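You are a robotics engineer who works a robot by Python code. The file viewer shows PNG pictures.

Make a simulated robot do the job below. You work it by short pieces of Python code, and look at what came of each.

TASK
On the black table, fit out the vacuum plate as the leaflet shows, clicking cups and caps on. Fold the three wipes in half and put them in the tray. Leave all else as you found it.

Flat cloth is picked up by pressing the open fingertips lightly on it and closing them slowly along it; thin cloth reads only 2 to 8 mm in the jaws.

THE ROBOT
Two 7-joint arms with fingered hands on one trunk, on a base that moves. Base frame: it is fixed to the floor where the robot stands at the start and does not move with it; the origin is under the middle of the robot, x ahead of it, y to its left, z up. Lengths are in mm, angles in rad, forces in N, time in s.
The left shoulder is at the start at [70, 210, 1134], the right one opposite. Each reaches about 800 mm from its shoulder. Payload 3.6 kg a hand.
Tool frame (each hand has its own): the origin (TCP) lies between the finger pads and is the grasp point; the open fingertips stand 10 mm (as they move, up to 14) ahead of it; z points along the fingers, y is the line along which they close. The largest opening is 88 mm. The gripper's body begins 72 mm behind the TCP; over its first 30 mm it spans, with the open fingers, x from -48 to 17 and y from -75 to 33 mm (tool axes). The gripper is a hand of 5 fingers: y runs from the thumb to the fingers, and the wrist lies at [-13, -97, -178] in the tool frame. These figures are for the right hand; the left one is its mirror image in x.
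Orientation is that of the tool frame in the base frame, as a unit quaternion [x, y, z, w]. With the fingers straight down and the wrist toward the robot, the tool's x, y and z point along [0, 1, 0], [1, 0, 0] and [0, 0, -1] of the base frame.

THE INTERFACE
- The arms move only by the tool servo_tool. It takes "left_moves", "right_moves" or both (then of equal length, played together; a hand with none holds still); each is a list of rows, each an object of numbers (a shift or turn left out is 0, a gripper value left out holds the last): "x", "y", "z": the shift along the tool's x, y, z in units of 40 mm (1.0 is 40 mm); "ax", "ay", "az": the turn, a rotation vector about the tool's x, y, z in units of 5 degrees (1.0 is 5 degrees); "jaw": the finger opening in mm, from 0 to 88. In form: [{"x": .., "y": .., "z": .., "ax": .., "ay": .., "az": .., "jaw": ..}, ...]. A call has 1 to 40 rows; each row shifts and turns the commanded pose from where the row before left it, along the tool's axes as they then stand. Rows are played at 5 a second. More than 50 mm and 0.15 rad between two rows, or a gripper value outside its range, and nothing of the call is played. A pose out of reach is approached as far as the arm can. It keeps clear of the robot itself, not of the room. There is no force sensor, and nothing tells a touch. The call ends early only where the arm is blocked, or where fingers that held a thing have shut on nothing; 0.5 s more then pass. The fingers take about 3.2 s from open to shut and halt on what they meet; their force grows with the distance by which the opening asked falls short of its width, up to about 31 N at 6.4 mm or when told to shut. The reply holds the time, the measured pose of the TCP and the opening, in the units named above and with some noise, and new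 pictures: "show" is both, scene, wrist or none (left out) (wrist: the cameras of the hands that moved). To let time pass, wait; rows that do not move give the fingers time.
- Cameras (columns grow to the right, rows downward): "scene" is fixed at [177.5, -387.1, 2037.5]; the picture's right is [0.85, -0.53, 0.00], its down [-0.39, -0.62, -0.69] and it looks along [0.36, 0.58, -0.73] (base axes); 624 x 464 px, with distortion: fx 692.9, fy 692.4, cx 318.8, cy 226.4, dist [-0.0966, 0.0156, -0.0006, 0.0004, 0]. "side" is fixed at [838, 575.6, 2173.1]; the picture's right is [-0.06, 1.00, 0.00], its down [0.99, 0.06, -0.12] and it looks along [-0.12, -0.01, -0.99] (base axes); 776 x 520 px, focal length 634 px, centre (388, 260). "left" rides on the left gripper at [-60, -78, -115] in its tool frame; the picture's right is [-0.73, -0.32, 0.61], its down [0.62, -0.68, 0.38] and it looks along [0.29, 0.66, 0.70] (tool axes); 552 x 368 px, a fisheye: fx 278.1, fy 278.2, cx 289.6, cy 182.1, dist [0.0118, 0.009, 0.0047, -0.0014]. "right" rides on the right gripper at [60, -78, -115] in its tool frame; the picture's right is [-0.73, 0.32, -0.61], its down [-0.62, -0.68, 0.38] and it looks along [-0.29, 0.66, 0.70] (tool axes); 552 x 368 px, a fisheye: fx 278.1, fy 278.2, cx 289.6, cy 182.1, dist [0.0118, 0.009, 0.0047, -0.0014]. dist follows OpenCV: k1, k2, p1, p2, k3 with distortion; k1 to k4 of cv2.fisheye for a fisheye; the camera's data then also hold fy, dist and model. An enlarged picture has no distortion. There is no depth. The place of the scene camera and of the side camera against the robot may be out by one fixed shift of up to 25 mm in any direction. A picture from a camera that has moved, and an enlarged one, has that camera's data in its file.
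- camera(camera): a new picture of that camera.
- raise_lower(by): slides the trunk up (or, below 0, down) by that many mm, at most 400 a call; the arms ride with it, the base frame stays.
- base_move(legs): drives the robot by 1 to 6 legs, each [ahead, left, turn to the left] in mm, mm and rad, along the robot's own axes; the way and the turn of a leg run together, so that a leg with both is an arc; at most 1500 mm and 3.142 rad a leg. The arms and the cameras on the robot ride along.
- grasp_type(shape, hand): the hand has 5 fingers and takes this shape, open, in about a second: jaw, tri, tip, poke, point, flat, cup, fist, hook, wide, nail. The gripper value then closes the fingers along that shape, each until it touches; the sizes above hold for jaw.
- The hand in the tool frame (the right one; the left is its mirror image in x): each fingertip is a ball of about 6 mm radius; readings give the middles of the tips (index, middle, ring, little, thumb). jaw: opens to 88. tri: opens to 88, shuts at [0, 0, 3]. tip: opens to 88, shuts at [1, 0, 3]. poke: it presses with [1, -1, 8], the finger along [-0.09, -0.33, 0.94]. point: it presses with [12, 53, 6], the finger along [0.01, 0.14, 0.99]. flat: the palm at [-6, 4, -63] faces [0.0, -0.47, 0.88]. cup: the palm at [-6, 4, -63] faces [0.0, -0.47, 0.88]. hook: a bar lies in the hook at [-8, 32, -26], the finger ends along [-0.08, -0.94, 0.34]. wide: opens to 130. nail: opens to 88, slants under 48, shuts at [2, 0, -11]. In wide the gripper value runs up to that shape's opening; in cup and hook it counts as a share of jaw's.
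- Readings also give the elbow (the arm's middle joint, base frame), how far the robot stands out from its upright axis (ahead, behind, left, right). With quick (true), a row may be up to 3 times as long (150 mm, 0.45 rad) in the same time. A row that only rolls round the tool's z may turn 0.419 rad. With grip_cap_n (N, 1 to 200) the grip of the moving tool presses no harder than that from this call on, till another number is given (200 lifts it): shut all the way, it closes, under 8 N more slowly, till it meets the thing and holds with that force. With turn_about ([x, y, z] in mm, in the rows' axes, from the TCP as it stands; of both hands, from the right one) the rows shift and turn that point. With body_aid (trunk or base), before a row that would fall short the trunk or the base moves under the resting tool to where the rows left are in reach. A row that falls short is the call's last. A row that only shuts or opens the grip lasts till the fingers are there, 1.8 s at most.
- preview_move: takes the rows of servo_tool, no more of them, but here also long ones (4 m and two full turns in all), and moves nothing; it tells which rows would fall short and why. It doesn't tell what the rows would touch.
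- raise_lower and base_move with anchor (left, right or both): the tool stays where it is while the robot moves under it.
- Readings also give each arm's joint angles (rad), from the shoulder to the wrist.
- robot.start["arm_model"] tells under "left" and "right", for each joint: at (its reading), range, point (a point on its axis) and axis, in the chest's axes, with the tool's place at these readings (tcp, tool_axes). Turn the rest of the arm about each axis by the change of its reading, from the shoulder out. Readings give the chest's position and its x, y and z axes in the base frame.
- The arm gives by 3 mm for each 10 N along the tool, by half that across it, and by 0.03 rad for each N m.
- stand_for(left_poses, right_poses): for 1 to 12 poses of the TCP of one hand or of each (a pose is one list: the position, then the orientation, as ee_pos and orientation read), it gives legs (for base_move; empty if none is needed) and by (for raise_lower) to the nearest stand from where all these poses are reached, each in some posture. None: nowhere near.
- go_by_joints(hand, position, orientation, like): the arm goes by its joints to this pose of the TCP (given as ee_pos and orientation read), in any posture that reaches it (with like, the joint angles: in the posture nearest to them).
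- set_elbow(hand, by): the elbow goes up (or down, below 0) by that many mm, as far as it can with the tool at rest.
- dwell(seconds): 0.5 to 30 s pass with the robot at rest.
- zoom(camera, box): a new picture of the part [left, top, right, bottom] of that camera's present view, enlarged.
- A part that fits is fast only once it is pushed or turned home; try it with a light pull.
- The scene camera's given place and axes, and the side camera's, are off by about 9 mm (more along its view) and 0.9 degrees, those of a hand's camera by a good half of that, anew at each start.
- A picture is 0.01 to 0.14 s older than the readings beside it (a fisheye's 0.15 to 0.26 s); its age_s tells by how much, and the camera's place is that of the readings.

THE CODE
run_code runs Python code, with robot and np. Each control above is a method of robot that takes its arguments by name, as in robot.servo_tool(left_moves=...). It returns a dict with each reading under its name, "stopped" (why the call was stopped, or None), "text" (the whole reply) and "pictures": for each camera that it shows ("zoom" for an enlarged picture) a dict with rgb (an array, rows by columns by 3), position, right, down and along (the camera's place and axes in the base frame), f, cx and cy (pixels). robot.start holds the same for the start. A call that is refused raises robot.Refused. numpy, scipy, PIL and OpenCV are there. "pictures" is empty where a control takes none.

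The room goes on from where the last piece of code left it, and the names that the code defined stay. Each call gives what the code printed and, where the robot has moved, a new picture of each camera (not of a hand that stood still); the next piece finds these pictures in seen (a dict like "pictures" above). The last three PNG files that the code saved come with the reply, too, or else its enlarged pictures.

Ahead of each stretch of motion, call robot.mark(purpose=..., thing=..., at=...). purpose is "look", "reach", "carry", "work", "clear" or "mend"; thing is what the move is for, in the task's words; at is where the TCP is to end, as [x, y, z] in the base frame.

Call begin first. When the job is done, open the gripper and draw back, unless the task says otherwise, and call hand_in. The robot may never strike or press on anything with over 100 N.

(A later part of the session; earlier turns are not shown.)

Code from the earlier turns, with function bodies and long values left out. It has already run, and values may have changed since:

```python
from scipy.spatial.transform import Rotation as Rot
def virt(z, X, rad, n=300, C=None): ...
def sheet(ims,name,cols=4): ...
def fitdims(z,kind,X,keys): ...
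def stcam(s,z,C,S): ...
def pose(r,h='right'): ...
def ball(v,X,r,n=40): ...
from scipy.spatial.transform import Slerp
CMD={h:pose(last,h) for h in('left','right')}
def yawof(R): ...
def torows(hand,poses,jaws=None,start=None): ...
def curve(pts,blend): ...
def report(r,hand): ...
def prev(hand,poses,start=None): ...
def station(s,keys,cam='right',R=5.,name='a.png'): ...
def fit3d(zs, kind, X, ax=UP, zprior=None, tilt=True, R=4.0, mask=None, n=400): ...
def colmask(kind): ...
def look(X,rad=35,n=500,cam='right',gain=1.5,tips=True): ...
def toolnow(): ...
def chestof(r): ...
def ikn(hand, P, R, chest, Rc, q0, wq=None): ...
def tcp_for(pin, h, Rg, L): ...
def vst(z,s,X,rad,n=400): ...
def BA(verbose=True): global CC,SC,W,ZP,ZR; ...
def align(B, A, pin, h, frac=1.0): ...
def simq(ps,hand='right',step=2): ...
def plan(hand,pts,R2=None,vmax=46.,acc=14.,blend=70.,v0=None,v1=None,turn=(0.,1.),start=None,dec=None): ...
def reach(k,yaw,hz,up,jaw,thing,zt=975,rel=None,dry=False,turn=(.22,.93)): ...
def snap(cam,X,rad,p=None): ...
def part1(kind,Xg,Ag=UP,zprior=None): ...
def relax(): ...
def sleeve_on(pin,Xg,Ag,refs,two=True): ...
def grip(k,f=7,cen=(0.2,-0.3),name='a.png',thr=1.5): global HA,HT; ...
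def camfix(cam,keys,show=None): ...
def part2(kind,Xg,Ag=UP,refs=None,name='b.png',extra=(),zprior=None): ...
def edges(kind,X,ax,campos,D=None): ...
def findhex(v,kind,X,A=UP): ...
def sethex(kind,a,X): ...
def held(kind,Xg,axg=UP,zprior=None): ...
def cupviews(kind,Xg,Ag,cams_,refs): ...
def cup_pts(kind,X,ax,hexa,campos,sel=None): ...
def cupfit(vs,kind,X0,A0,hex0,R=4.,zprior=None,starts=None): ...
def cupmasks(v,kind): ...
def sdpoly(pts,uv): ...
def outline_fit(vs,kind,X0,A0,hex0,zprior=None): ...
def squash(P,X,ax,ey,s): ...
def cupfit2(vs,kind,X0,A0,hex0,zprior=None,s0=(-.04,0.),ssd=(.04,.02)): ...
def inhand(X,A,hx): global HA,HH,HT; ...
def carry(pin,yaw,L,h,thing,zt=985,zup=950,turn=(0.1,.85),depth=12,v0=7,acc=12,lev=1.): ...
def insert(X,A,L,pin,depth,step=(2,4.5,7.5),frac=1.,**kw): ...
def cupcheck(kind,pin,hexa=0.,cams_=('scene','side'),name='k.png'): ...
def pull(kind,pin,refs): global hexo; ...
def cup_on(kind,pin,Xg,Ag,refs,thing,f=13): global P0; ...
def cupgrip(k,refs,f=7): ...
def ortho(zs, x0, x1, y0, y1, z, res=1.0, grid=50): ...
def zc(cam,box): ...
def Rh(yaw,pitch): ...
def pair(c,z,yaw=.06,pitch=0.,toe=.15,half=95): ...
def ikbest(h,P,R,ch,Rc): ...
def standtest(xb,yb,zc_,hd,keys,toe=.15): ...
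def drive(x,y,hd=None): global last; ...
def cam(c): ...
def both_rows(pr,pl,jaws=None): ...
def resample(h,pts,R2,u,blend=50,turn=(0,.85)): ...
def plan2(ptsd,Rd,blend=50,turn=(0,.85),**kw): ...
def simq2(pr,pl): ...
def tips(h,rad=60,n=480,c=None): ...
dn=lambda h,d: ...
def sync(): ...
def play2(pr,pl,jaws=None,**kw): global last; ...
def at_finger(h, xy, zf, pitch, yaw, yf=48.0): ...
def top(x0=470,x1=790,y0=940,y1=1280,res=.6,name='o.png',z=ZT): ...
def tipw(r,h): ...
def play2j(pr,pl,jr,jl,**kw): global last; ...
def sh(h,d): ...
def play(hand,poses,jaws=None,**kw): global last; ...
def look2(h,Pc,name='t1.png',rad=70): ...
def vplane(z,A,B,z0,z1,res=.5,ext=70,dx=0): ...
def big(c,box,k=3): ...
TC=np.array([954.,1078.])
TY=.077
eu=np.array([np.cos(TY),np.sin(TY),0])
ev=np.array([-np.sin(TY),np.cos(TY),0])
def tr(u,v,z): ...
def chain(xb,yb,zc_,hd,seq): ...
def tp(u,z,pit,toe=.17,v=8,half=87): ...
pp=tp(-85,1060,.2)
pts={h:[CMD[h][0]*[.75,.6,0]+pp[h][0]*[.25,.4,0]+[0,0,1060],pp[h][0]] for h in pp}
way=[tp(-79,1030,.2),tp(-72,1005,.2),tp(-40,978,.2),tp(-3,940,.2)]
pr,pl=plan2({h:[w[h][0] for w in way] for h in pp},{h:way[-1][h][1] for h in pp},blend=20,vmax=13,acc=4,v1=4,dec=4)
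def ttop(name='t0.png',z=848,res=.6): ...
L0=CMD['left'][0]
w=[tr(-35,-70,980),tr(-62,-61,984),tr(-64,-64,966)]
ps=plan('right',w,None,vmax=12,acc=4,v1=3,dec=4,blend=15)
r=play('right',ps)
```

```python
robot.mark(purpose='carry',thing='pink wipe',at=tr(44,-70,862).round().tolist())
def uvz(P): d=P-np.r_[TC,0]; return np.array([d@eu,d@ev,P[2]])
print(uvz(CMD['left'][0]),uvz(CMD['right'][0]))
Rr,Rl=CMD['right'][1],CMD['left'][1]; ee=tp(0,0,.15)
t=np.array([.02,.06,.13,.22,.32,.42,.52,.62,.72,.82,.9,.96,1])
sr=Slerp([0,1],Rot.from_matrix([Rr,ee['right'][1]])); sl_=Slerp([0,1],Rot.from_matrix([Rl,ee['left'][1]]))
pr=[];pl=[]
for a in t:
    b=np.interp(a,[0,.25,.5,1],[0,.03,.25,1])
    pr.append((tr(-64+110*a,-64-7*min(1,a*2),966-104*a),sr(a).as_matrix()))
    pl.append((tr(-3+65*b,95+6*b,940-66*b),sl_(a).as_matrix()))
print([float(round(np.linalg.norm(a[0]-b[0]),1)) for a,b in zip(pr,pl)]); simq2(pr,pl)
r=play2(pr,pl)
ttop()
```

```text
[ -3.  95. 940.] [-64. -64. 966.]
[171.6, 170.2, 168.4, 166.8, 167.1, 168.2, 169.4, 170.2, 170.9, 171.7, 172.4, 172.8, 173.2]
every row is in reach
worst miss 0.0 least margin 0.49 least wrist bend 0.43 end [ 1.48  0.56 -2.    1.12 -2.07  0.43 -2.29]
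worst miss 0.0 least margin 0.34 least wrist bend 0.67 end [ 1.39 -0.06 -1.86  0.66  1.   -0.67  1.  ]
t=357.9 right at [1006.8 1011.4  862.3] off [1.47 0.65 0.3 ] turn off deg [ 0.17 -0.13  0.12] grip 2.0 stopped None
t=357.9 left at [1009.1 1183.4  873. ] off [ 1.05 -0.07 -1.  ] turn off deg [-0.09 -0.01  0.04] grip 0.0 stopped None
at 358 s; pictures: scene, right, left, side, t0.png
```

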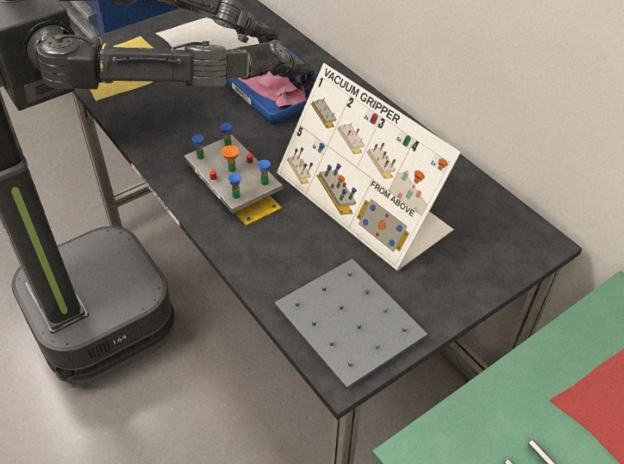

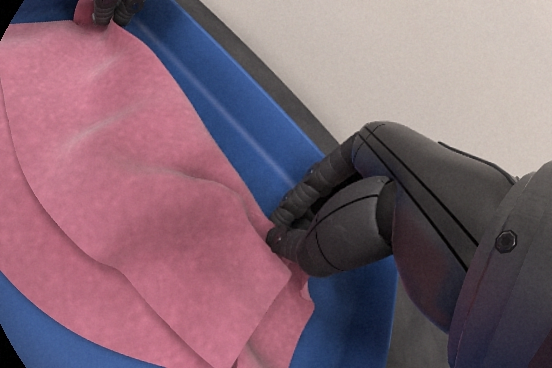

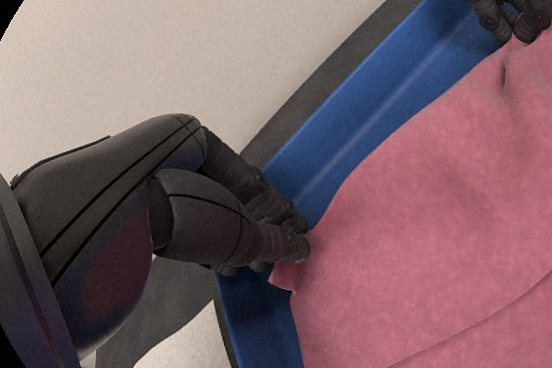

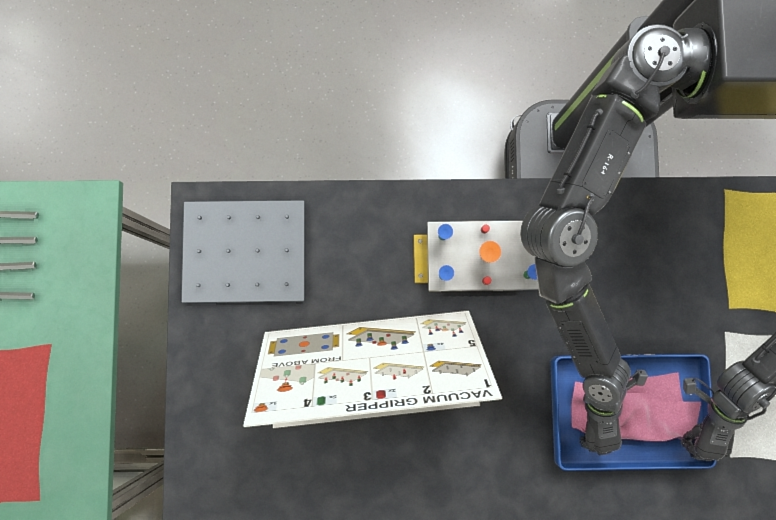

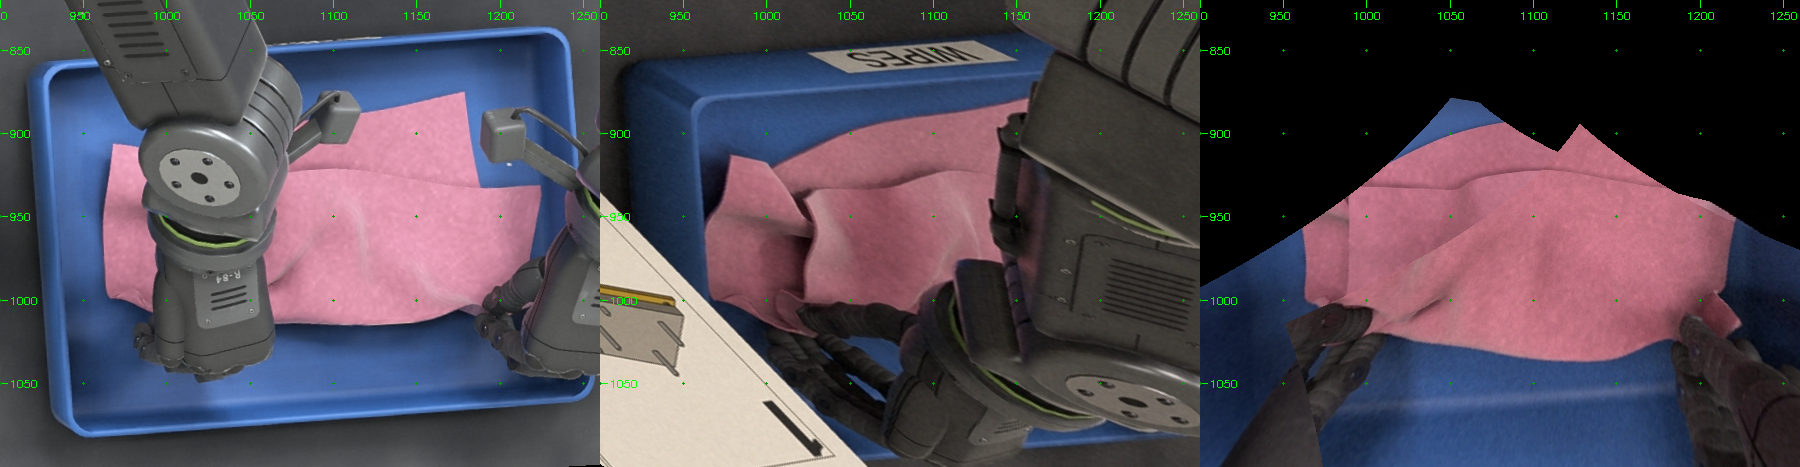

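```python
robot.mark(purpose='work',thing='pink wipe',at=tr(0,86,855).round().tolist())
P0,R0=CMD['left']; R=Rh(TY-.17,-.04)
ps=[(P0,R0),(P0+[-1,0,1],R0),(P0+[-2,0,2],R0)]
ps+=plan('left',[tr(54,98,892),tr(4,86,884),tr(0,86,854)],R,vmax=18,acc=6,v1=3,dec=4,blend=18,start=ps[-1])
print(len(ps)); print(robot.preview_move(left_moves=torows('left',ps))['text'][:200])
r=play('left',ps,20)
print(r['left_fingertips']); print(tipw(r,'left'))
ttop()
```

```text
12
every row is in reach
left fingertips at the last pose, as now bent (base frame): [[951.0, 1160.0, 850.0], [951.0, 1170.0, 849.0], [948.0, 1187.0, 854.0], [952.0, 1200.0, 864.0], [941.0, 1166.0, 850.0
t=361.3 left at [ 948.7 1163.9  855.9] off [1.32 0.15 1.9 ] turn off deg [-0.11 -0.18  0.22] grip 19.8 stopped None
[[-4.9, 15.2, 2.8], [9.1, 16.1, 3.3], [22.5, 15.6, 0.0], [35.7, 18.6, -9.5], [0.0, -17.1, 3.9]]
[[ 963.3 1157.7  852.6]
 [ 965.4 1171.5  852. ]
 [ 966.2 1184.9  855.3]
 [ 970.7 1197.8  864.7]
 [ 931.5 1165.4  852.6]]
at 361 s; pictures: scene, left, side, t0.png
```

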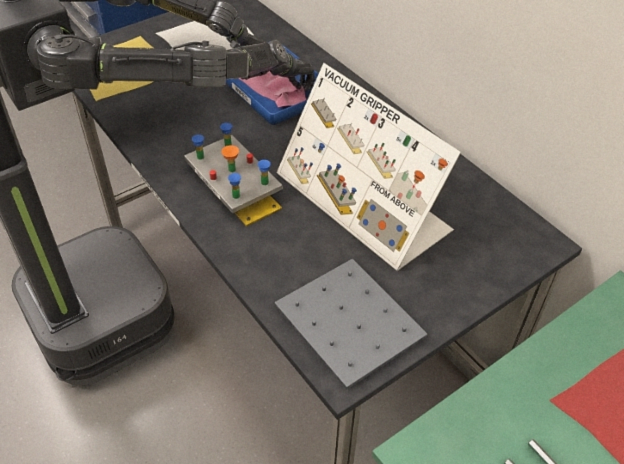

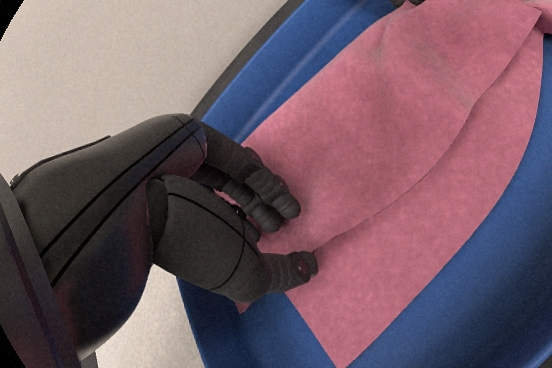

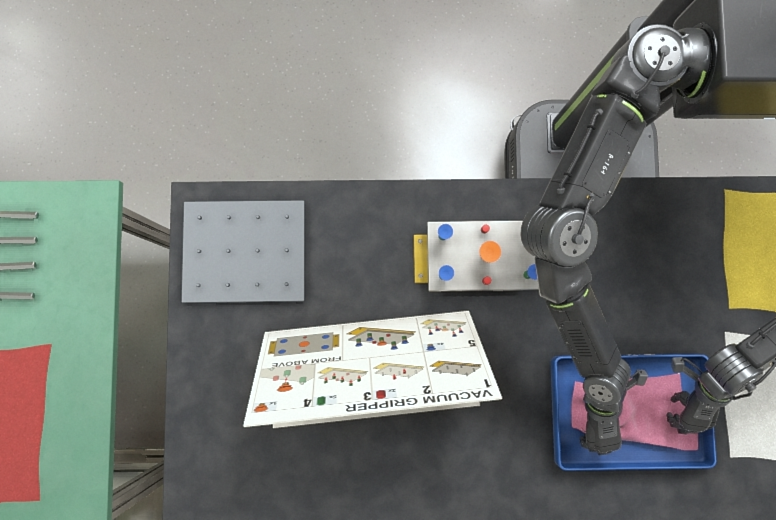

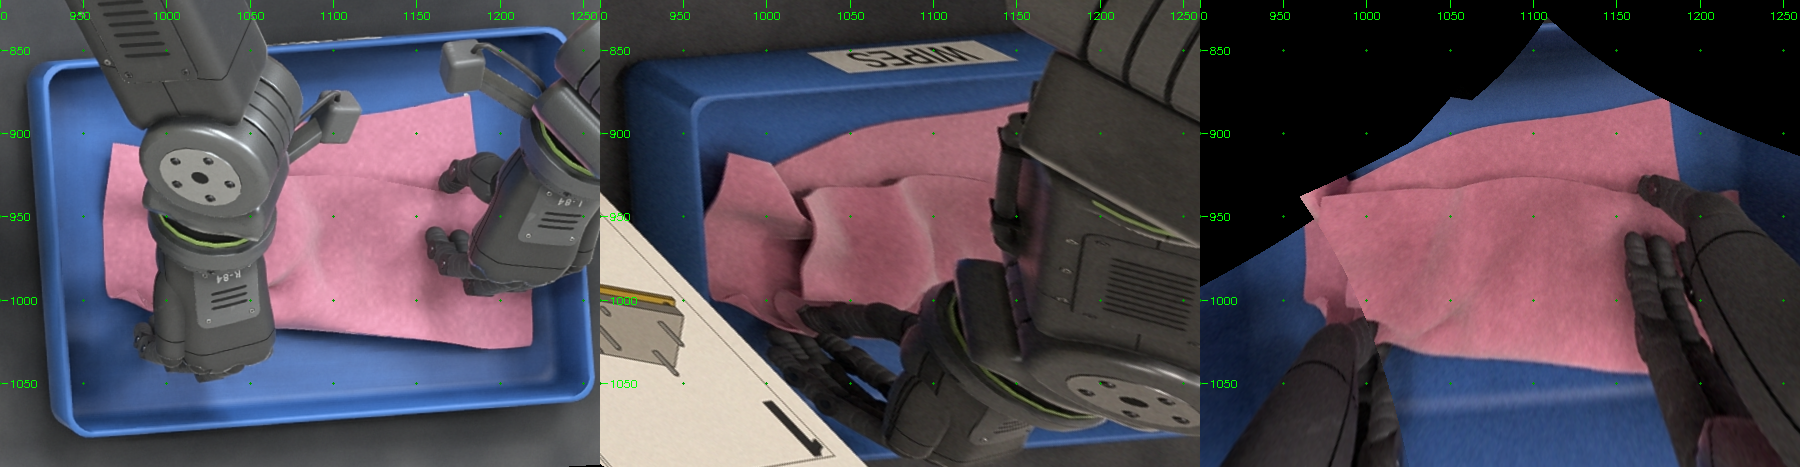

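```python
P0,R=CMD['left']; d=np.array([-.95,-.31,0])
r=play('left',[(P0+d*a,R) for a in [2,6,11,16,20,22]])
print(tipw(r,'left'))
ttop()
```

```text
t=362.8 left at [ 927.8 1157.2  855.9] off [1.32 0.27 1.9 ] turn off deg [-0.12 -0.34  0.14] grip 19.6 stopped None
[[ 943.3 1151.3  852.6]
 [ 943.9 1164.6  852.5]
 [ 945.4 1178.2  855.3]
 [ 949.9 1191.1  864.7]
 [ 910.6 1158.8  852.6]]
at 363 s; pictures: scene, left, side, t0.png
```

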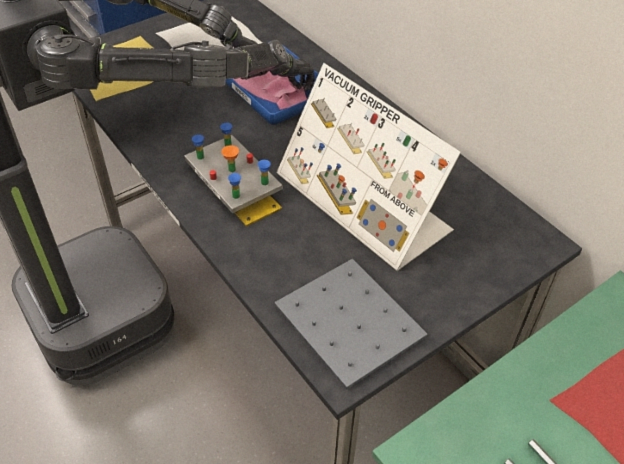

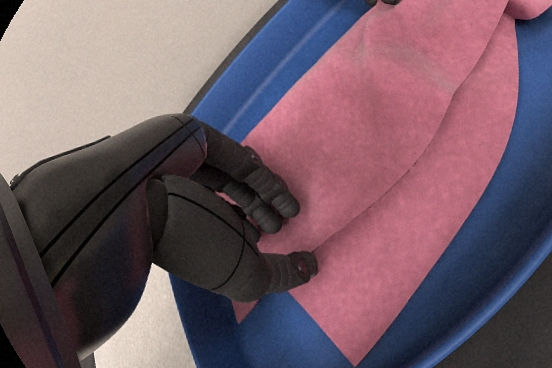

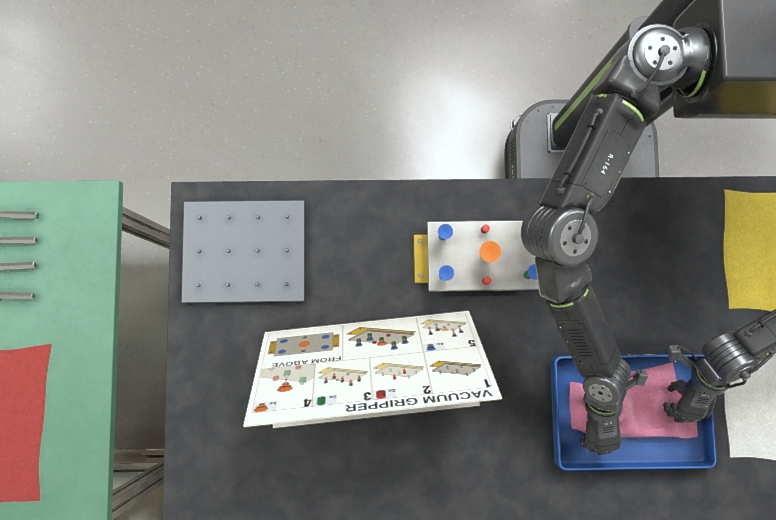

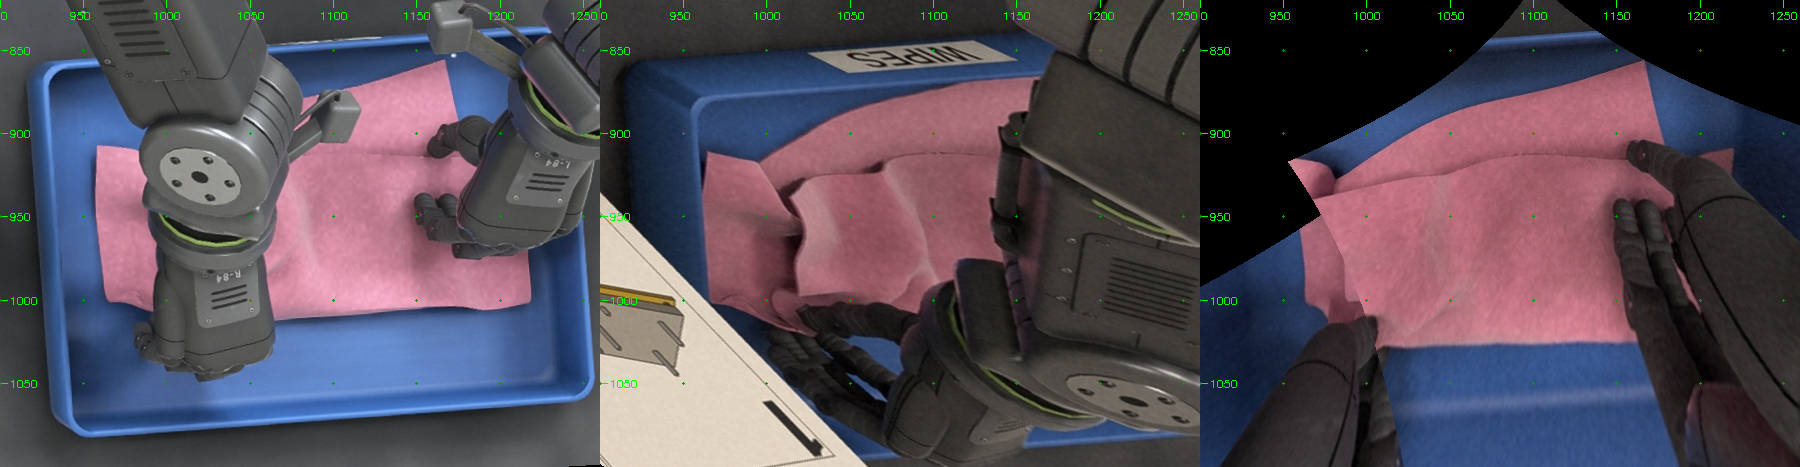

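```python
robot.mark(purpose='mend',thing='pink wipe',at=(CMD['left'][0]+eu*27).round().tolist())
P0,R=CMD['left']
ps=[(P0+eu*a,R) for a in [3,9,16,22,26,27]]
r=play('left',ps)
robot.mark(purpose='clear',thing='pink wipe',at=[900,1400,950])
Pl=CMD['left'][0]; Pr,Rr=CMD['right']
pl=plan('left',[Pl+[0,0,60],np.array([880,1400,960.])],Rh(TY-.17,.1),vmax=42,acc=9,v1=8,dec=12,blend=45,turn=(.2,1))
n=len(pl); k=4
pr=[(Pr,Rr)]*k+[(Pr+np.array([0,0,55])*a,Rr) for a in np.interp(np.arange(1,n-k+1)/(n-k),[0,.2,.8,1],[0,.1,.9,1])]
print(n); simq2(pr,pl)
r=play2j(pr,pl,[26]*n,None)
ttop(res=.55)
```

```text
t=364.7 left at [ 953.9 1158.9  855.8] off [ 0.5 -0.1  1.8] turn off deg [-0.27 -0.17  0.23] grip 20.9 stopped None
11
every row is in reach
worst miss 0.0 least margin 0.57 least wrist bend 0.43 end [ 1.59  0.61 -1.98  1.22 -1.98  0.52 -2.35]
worst miss 0.0 least margin 0.36 least wrist bend 0.93 end [ 1.48  0.89 -1.63  1.78  0.89 -0.95  0.97]
t=367.9 right at [1006.6 1012.4  917.5] off [1.27 1.65 0.5 ] turn off deg [ 0.1  -0.22  0.11] grip 27.5 stopped None
t=367.9 left at [ 880.1 1401.   959.3] off [ 0.1  1.  -0.7] turn off deg [-0.13  0.3   0.05] grip 20.0 stopped None
at 368 s; pictures: scene, right, left, side, t0.png
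```

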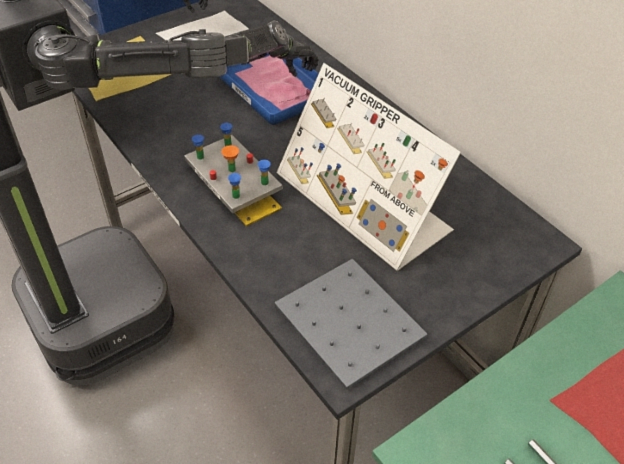

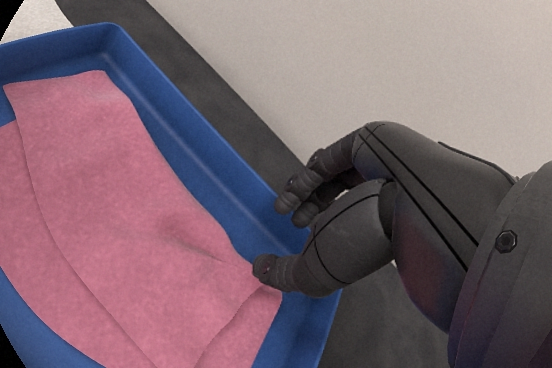

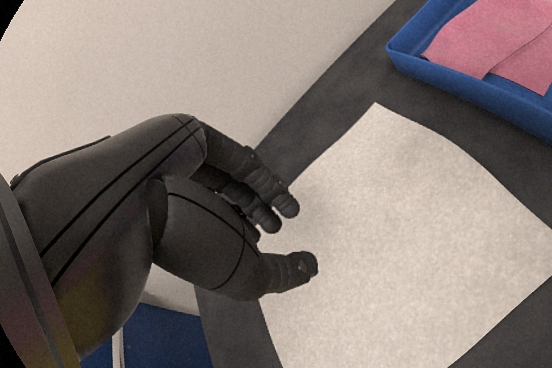

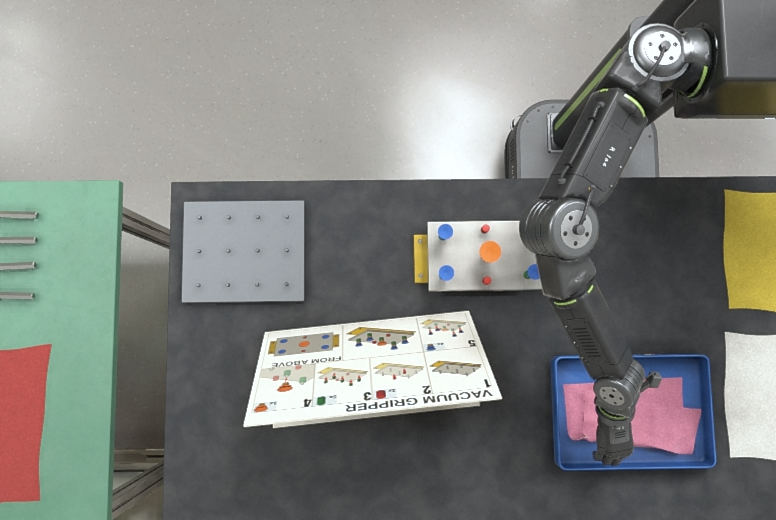

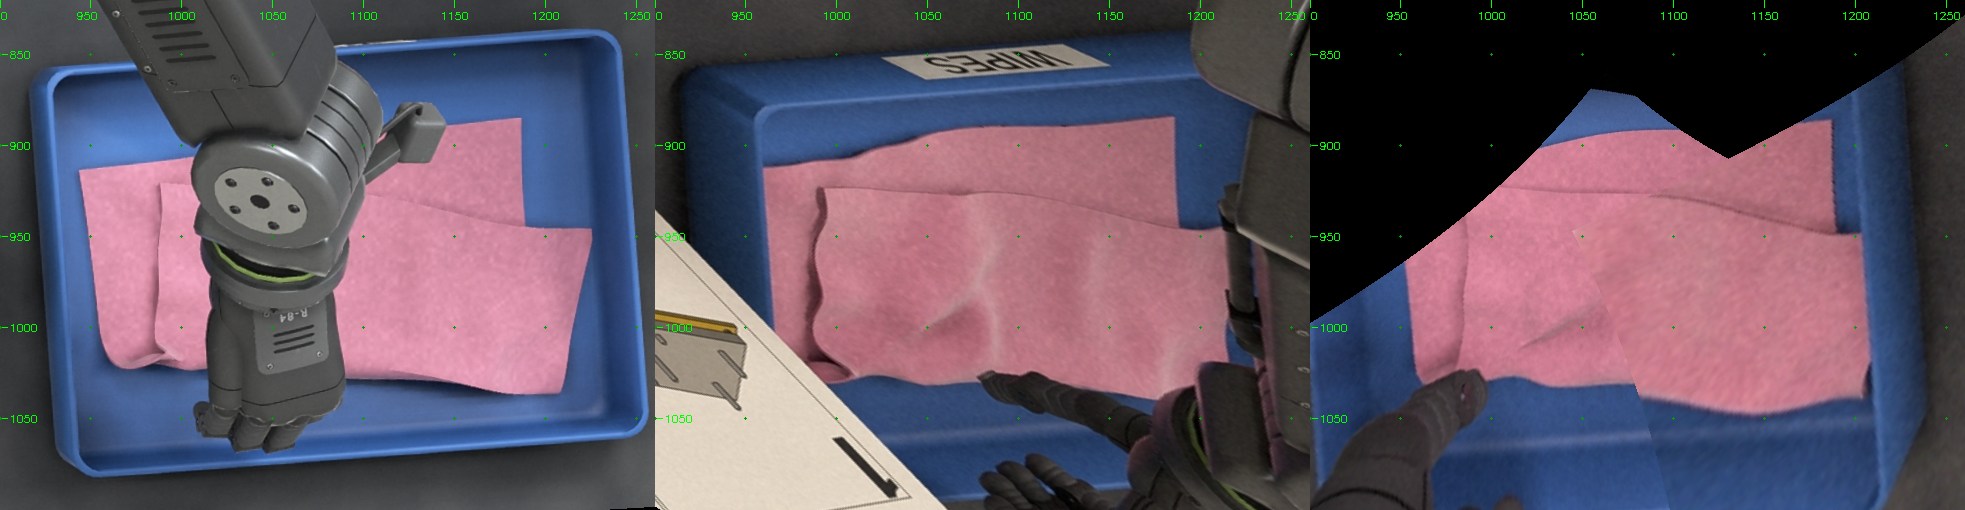

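```python
robot.mark(purpose='mend',thing='pink wipe',at=tr(-40,129,853).round().tolist())
def Rroll(yaw,pitch,roll): return Rh(yaw,pitch)@Rot.from_euler('y',roll).as_matrix()
R=Rroll(TY+.05,-.03,-.09); print((R@np.array([6.4,3.9,4])).round(1),(R@np.array([-10.3,4.7,3.3])).round(1))
ps=plan('right',[tr(20,122,905),tr(16,129,880),tr(16,129,852.6)],R,vmax=40,acc=10,v1=3,dec=6,blend=30,turn=(0,.7))
dr=[(tr(16-a,129,852.6),R) for a in [3,9,17,24]]
print(len(ps)); print(robot.preview_move(right_moves=torows('right',ps+dr))['text'][:200]); simq(ps+dr,'right')
r=play('right',ps,0)
print(r['right_fingertips']); print([uvz(p).round(1) for p in tipw(r,'right')])
ttop(res=.55)
```

```text
[ 3.   6.4 -4.7] [ 5.9 -9.9 -2.5]
11
every row is in reach
right fingertips at the last pose, as now bent (base frame): [[955.0, 1214.0, 849.0], [957.0, 1200.0, 850.0], [959.0, 1186.0, 854.0], [963.0, 1175.0, 865.0], [917.0, 1204.0, 850.
worst miss 0.0 least margin 0.42 least wrist bend 0.53 end [ 1.52  0.08 -2.05  1.08 -2.07  0.9  -1.9 ]
t=370.7 right at [ 961.1 1210.8  853.6] off [1.07 2.95 1.  ] turn off deg [ 0.16 -0.16  0.04] grip 0.0 stopped None
[[5.5, -1.6, 1.7], [-8.9, 2.9, 3.2], [-22.6, -0.1, -0.6], [-36.6, 1.8, -9.4], [-1.9, 0.1, 1.1]]
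[array([ 15.4, 137.1, 851.5]), array([ 20.6, 122.9, 851.1]), array([ 18.4, 109.4, 856.2]), array([ 21.3,  96.3, 866.1]), array([ 17.4, 129.8, 852.7])]
at 371 s; pictures: scene, right, side, t0.png
```

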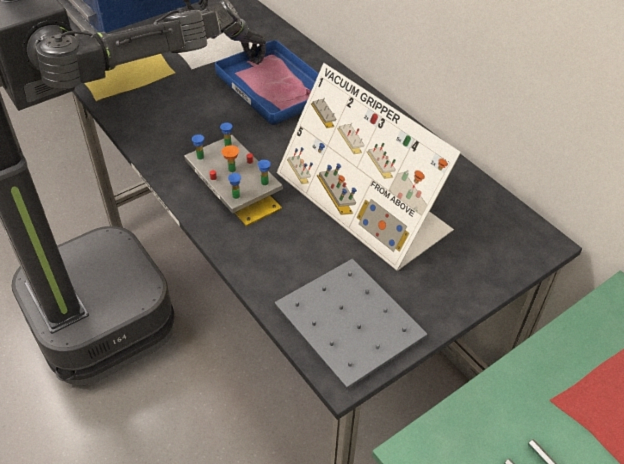

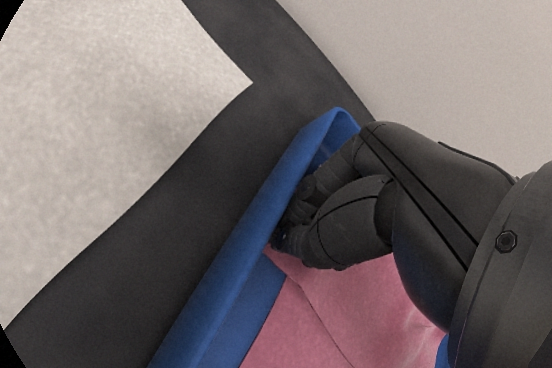

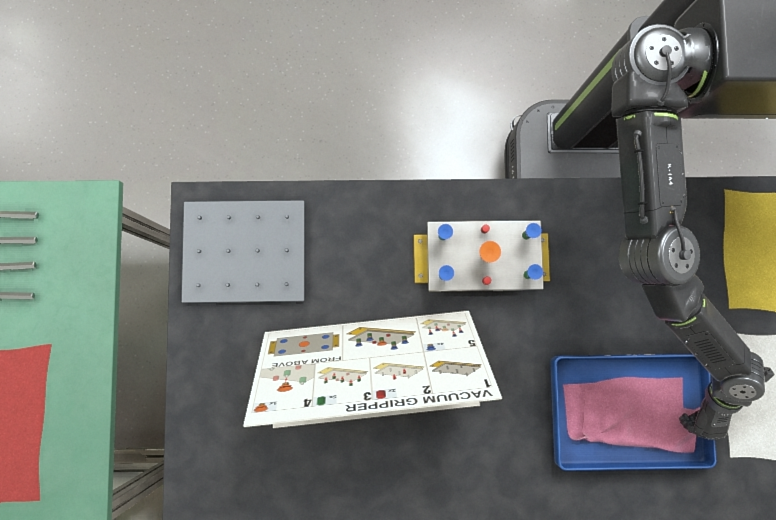

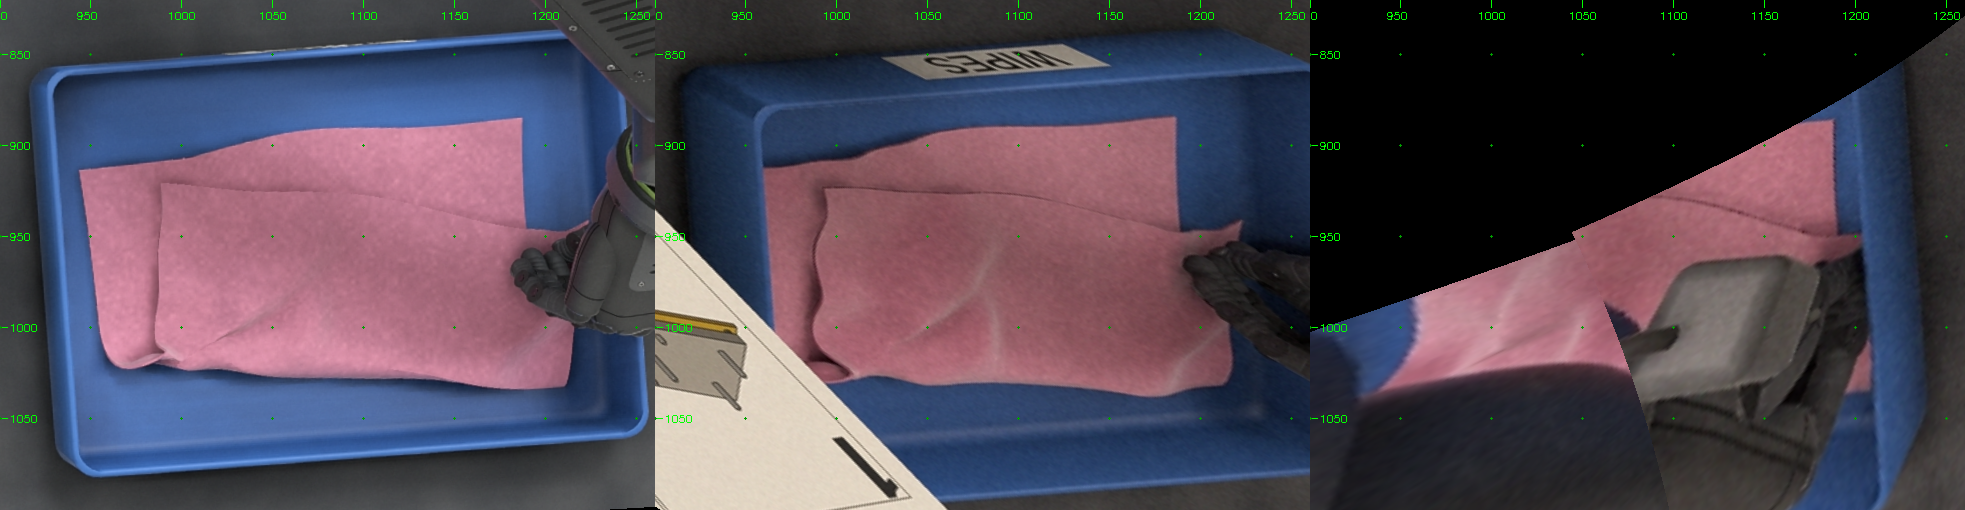

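```python
dr=[(tr(16,128,851.0),R)]+[(tr(16-a,128-.1*a,851.0),R) for a in [3,9,17,24]]
r=play('right',dr)
print([uvz(p).round(1) for p in tipw(r,'right')])
ttop(res=.55)
```

```text
t=372.4 right at [ 938.  1205.6  853.6] off [1.64 2.99 2.6 ] turn off deg [ 0.17 -0.33 -0.04] grip 0.0 stopped None
[array([ -8.4, 135.2, 851.6]), array([ -1.6, 118.3, 851.6]), array([ -7.3, 105.5, 855.7]), array([ -4.8,  95. , 866.3]), array([ -3.5, 127.4, 854. ])]
at 373 s; pictures: scene, right, side, t0.png
```

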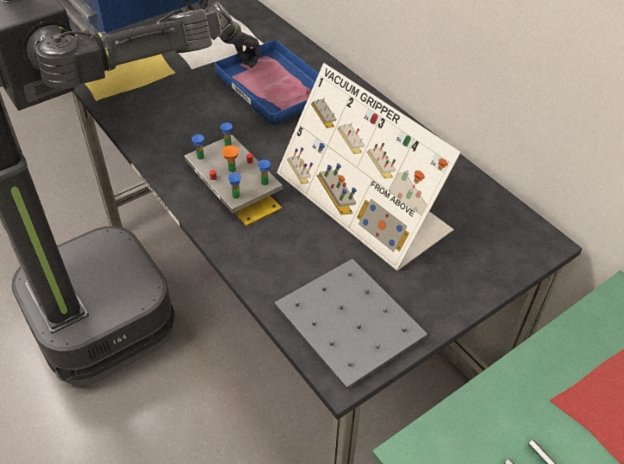

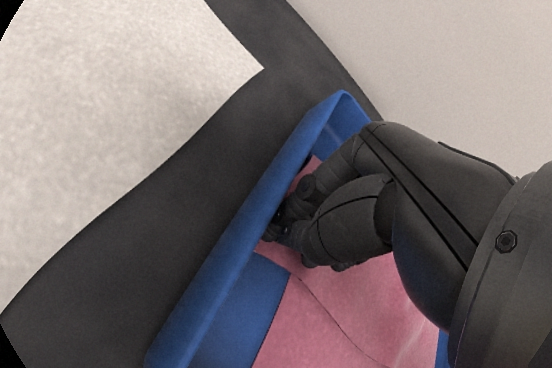

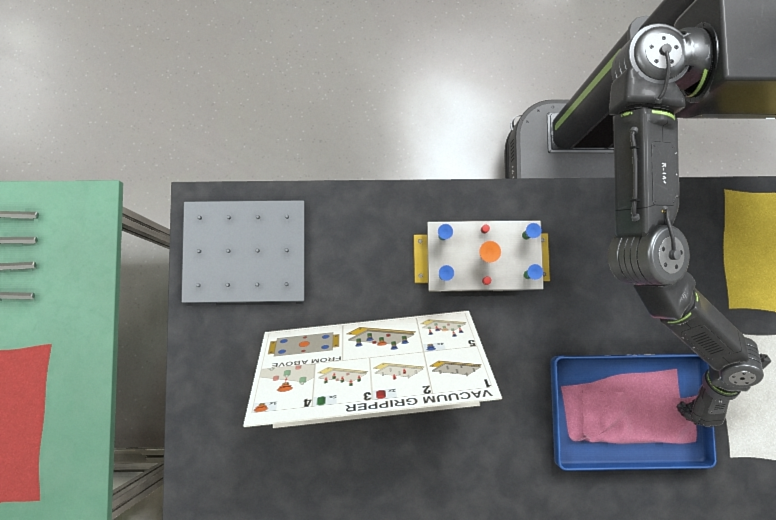

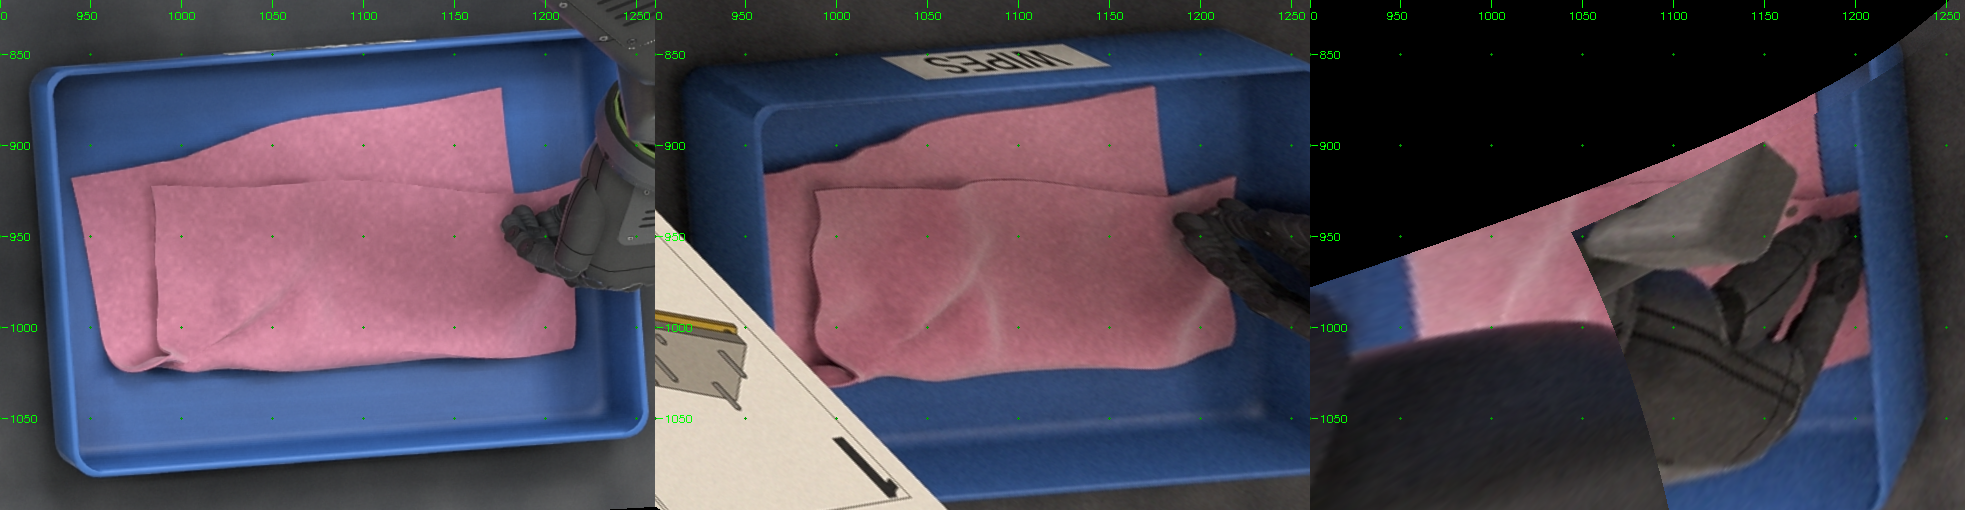

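```python
ims=[]
for Pc,cs in (([925,1205,850.],('right','scene','side')),([935,985,850.],('right','scene','side'))):
    Pc=np.array(Pc)
    for c_ in cs:
        z=snap(c_,Pc,50)
        ims.append(virt(z,Pc,42,520)['rgb'] if z is not None else np.zeros((520,520,3),np.uint8))
sheet(ims,'t1.png',3)
```

```text
at 376 s; pictures: t1.png
```

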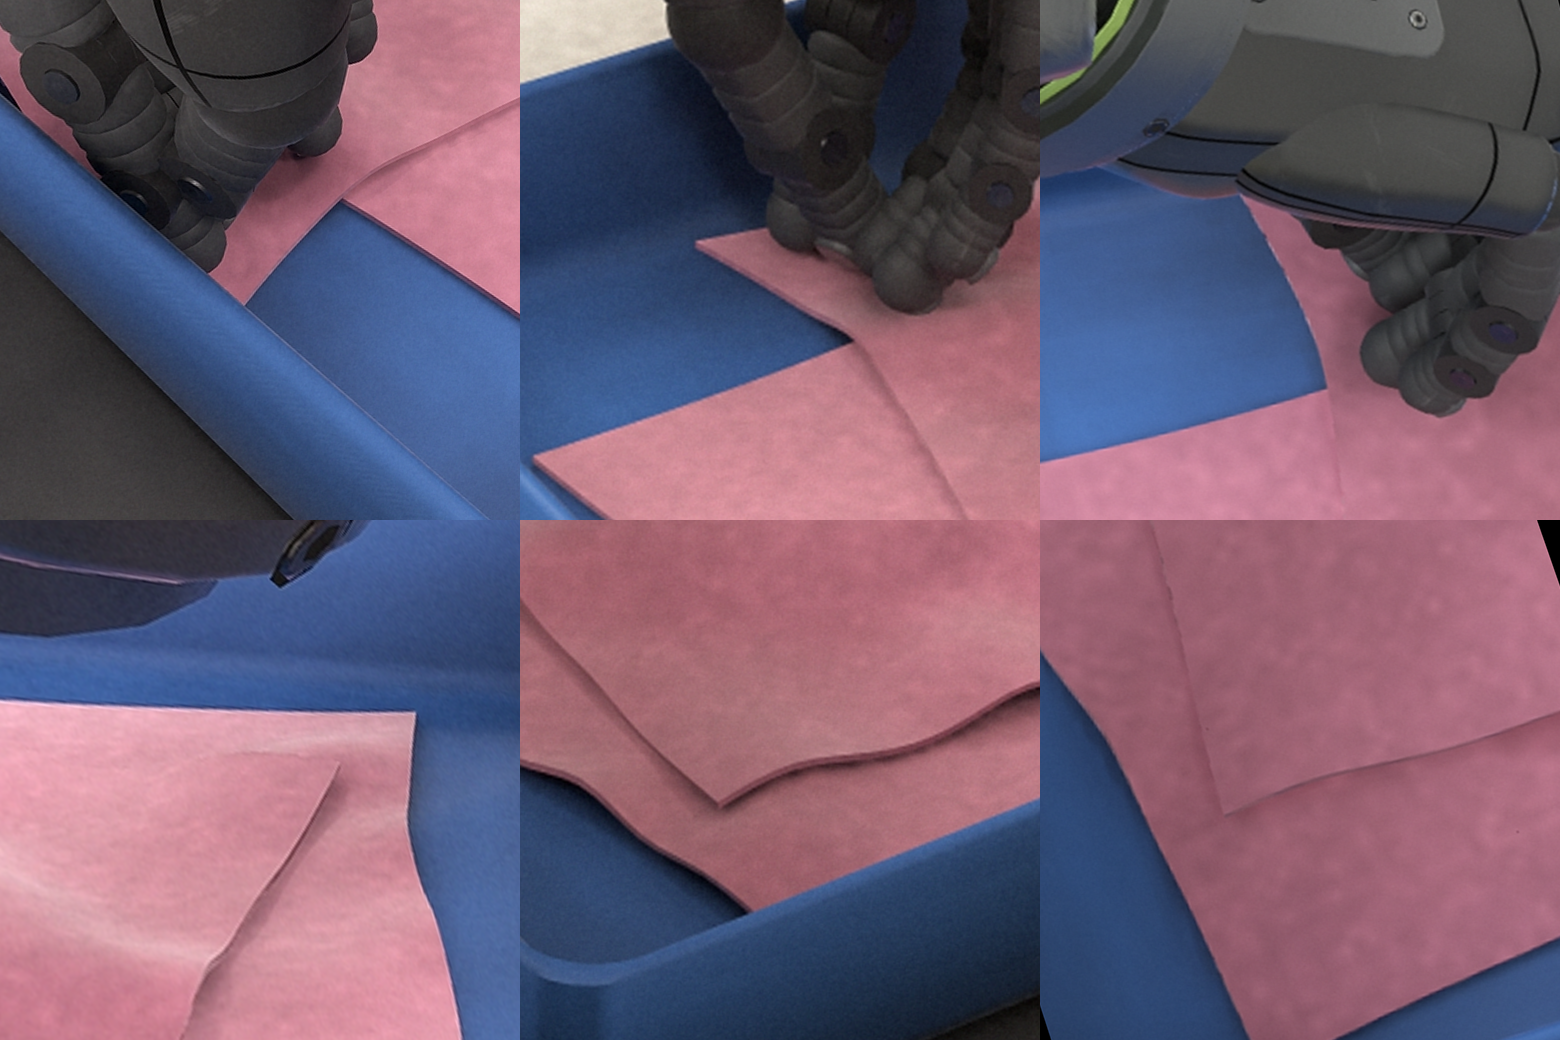

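```python
CMD['right']=(CMD['right'][0]+[1.1,2.9,.5],CMD['right'][1]); P0,R0=CMD['right']; print(uvz(P0))
robot.mark(purpose='mend',thing='pink wipe',at=tr(20,128,853).round().tolist())
ps=[(P0+eu*a,R0) for a in [3,10,19,26,28]]
P1=ps[-1][0]; R=Rroll(TY+.03,.07,-.04)
ps+=[(P1+[0,0,5],R0),(P1+[0,0,12],Rroll(TY+.04,.02,-.065)),(P1+[0,0,14],R)]
r=play('right',ps,[None]*6+[34,34])
print(r['right_fingertips']); print([uvz(p).round(1) for p in tipw(r,'right')])
ttop(res=.55)
```

```text
[ -6.68 128.41 851.5 ]
t=379.1 right at [ 966.  1205.7  866. ] off [ 0.62 -1.97  0.5 ] turn off deg [0.21 0.   0.04] grip 34.8 stopped None
[[5.3, 23.1, 3.8], [-8.9, 22.7, 3.1], [-23.0, 24.2, -0.3], [-35.9, 25.7, -9.9], [0.1, -24.3, 2.8]]
[array([ 44.9, 132.2, 863.6]), array([ 44.9, 118.1, 864.8]), array([ 46.5, 104.1, 868.8]), array([ 47.7,  91.7, 879. ]), array([ -2.2, 125.6, 861.5])]
at 379 s; pictures: scene, right, side, t0.png
```

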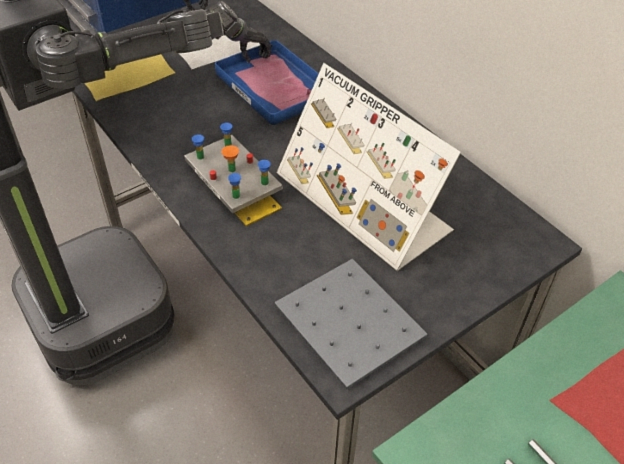

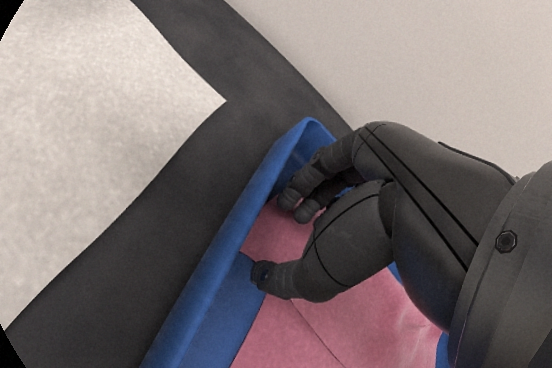

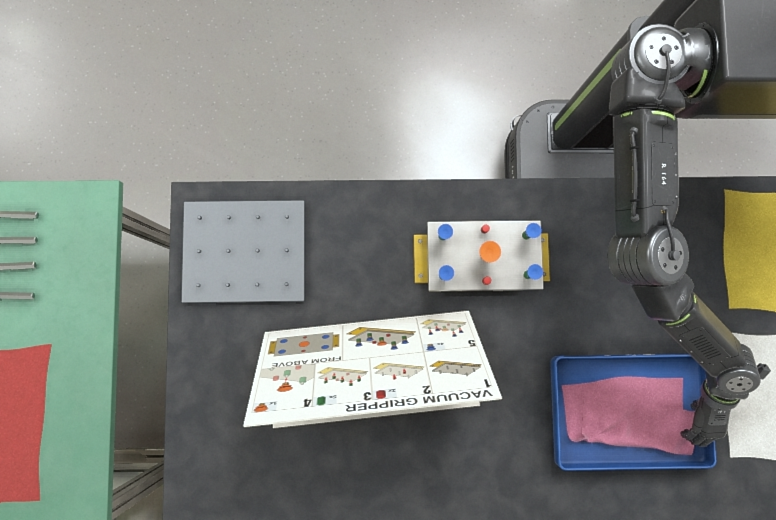

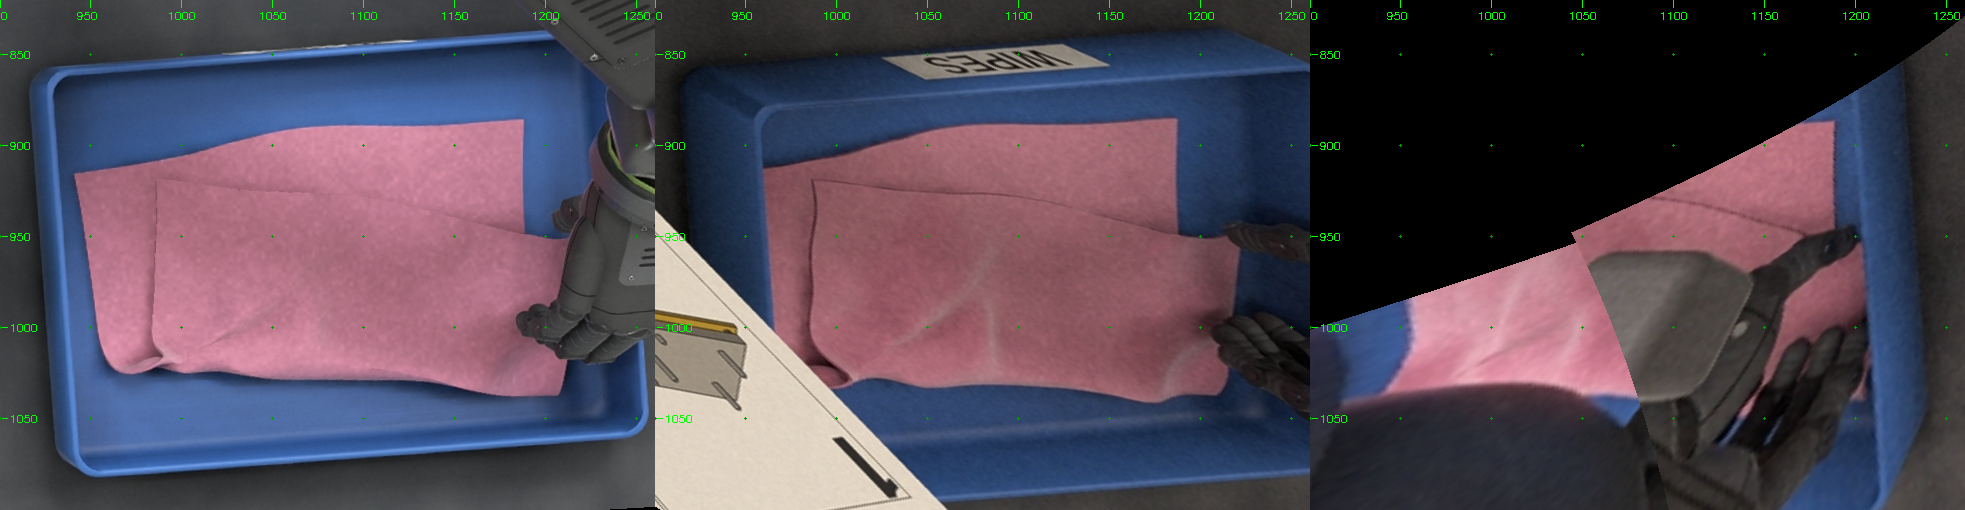

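```python
sync(); P0,R0=CMD['right']; R=Rroll(TY+.03,.07,-.04)
T=tr(19,125.5,850.6)
ps=[(P0+(T-P0)*a,R) for a in [.3,.65,.9,1]]
r=play('right',ps)
print(r['right_fingertips']); print([uvz(p).round(1) for p in tipw(r,'right')])
def look3(Pc,cs,rad=42,name='t1.png'):
    ims=[]; Pc=np.array(Pc,float)
    for c_ in cs:
        z=snap(c_,Pc,rad*1.2)
        if z is not None: ims.append(virt(z,Pc,rad,600)['rgb'])
    sheet(ims,name)
look3(tr(15,125,850),('right','scene','side'))
```

```text
t=380.5 right at [ 962.3 1204.4  855.3] off [-0.99 -0.19  4.7 ] turn off deg [0.12 0.08 0.04] grip 33.9 stopped None
[[5.3, 23.1, 3.8], [-8.9, 22.7, 3.1], [-23.0, 24.2, -0.3], [-35.9, 25.7, -9.9], [-0.2, -21.6, 1.4]]
[array([ 41.1, 131.2, 852.9]), array([ 41.1, 117.1, 854.1]), array([ 42.8, 103.1, 858.1]), array([ 43.9,  90.7, 868.3]), array([ -3.4, 124.4, 852.4])]
at 381 s; pictures: scene, right, side, t1.png
```

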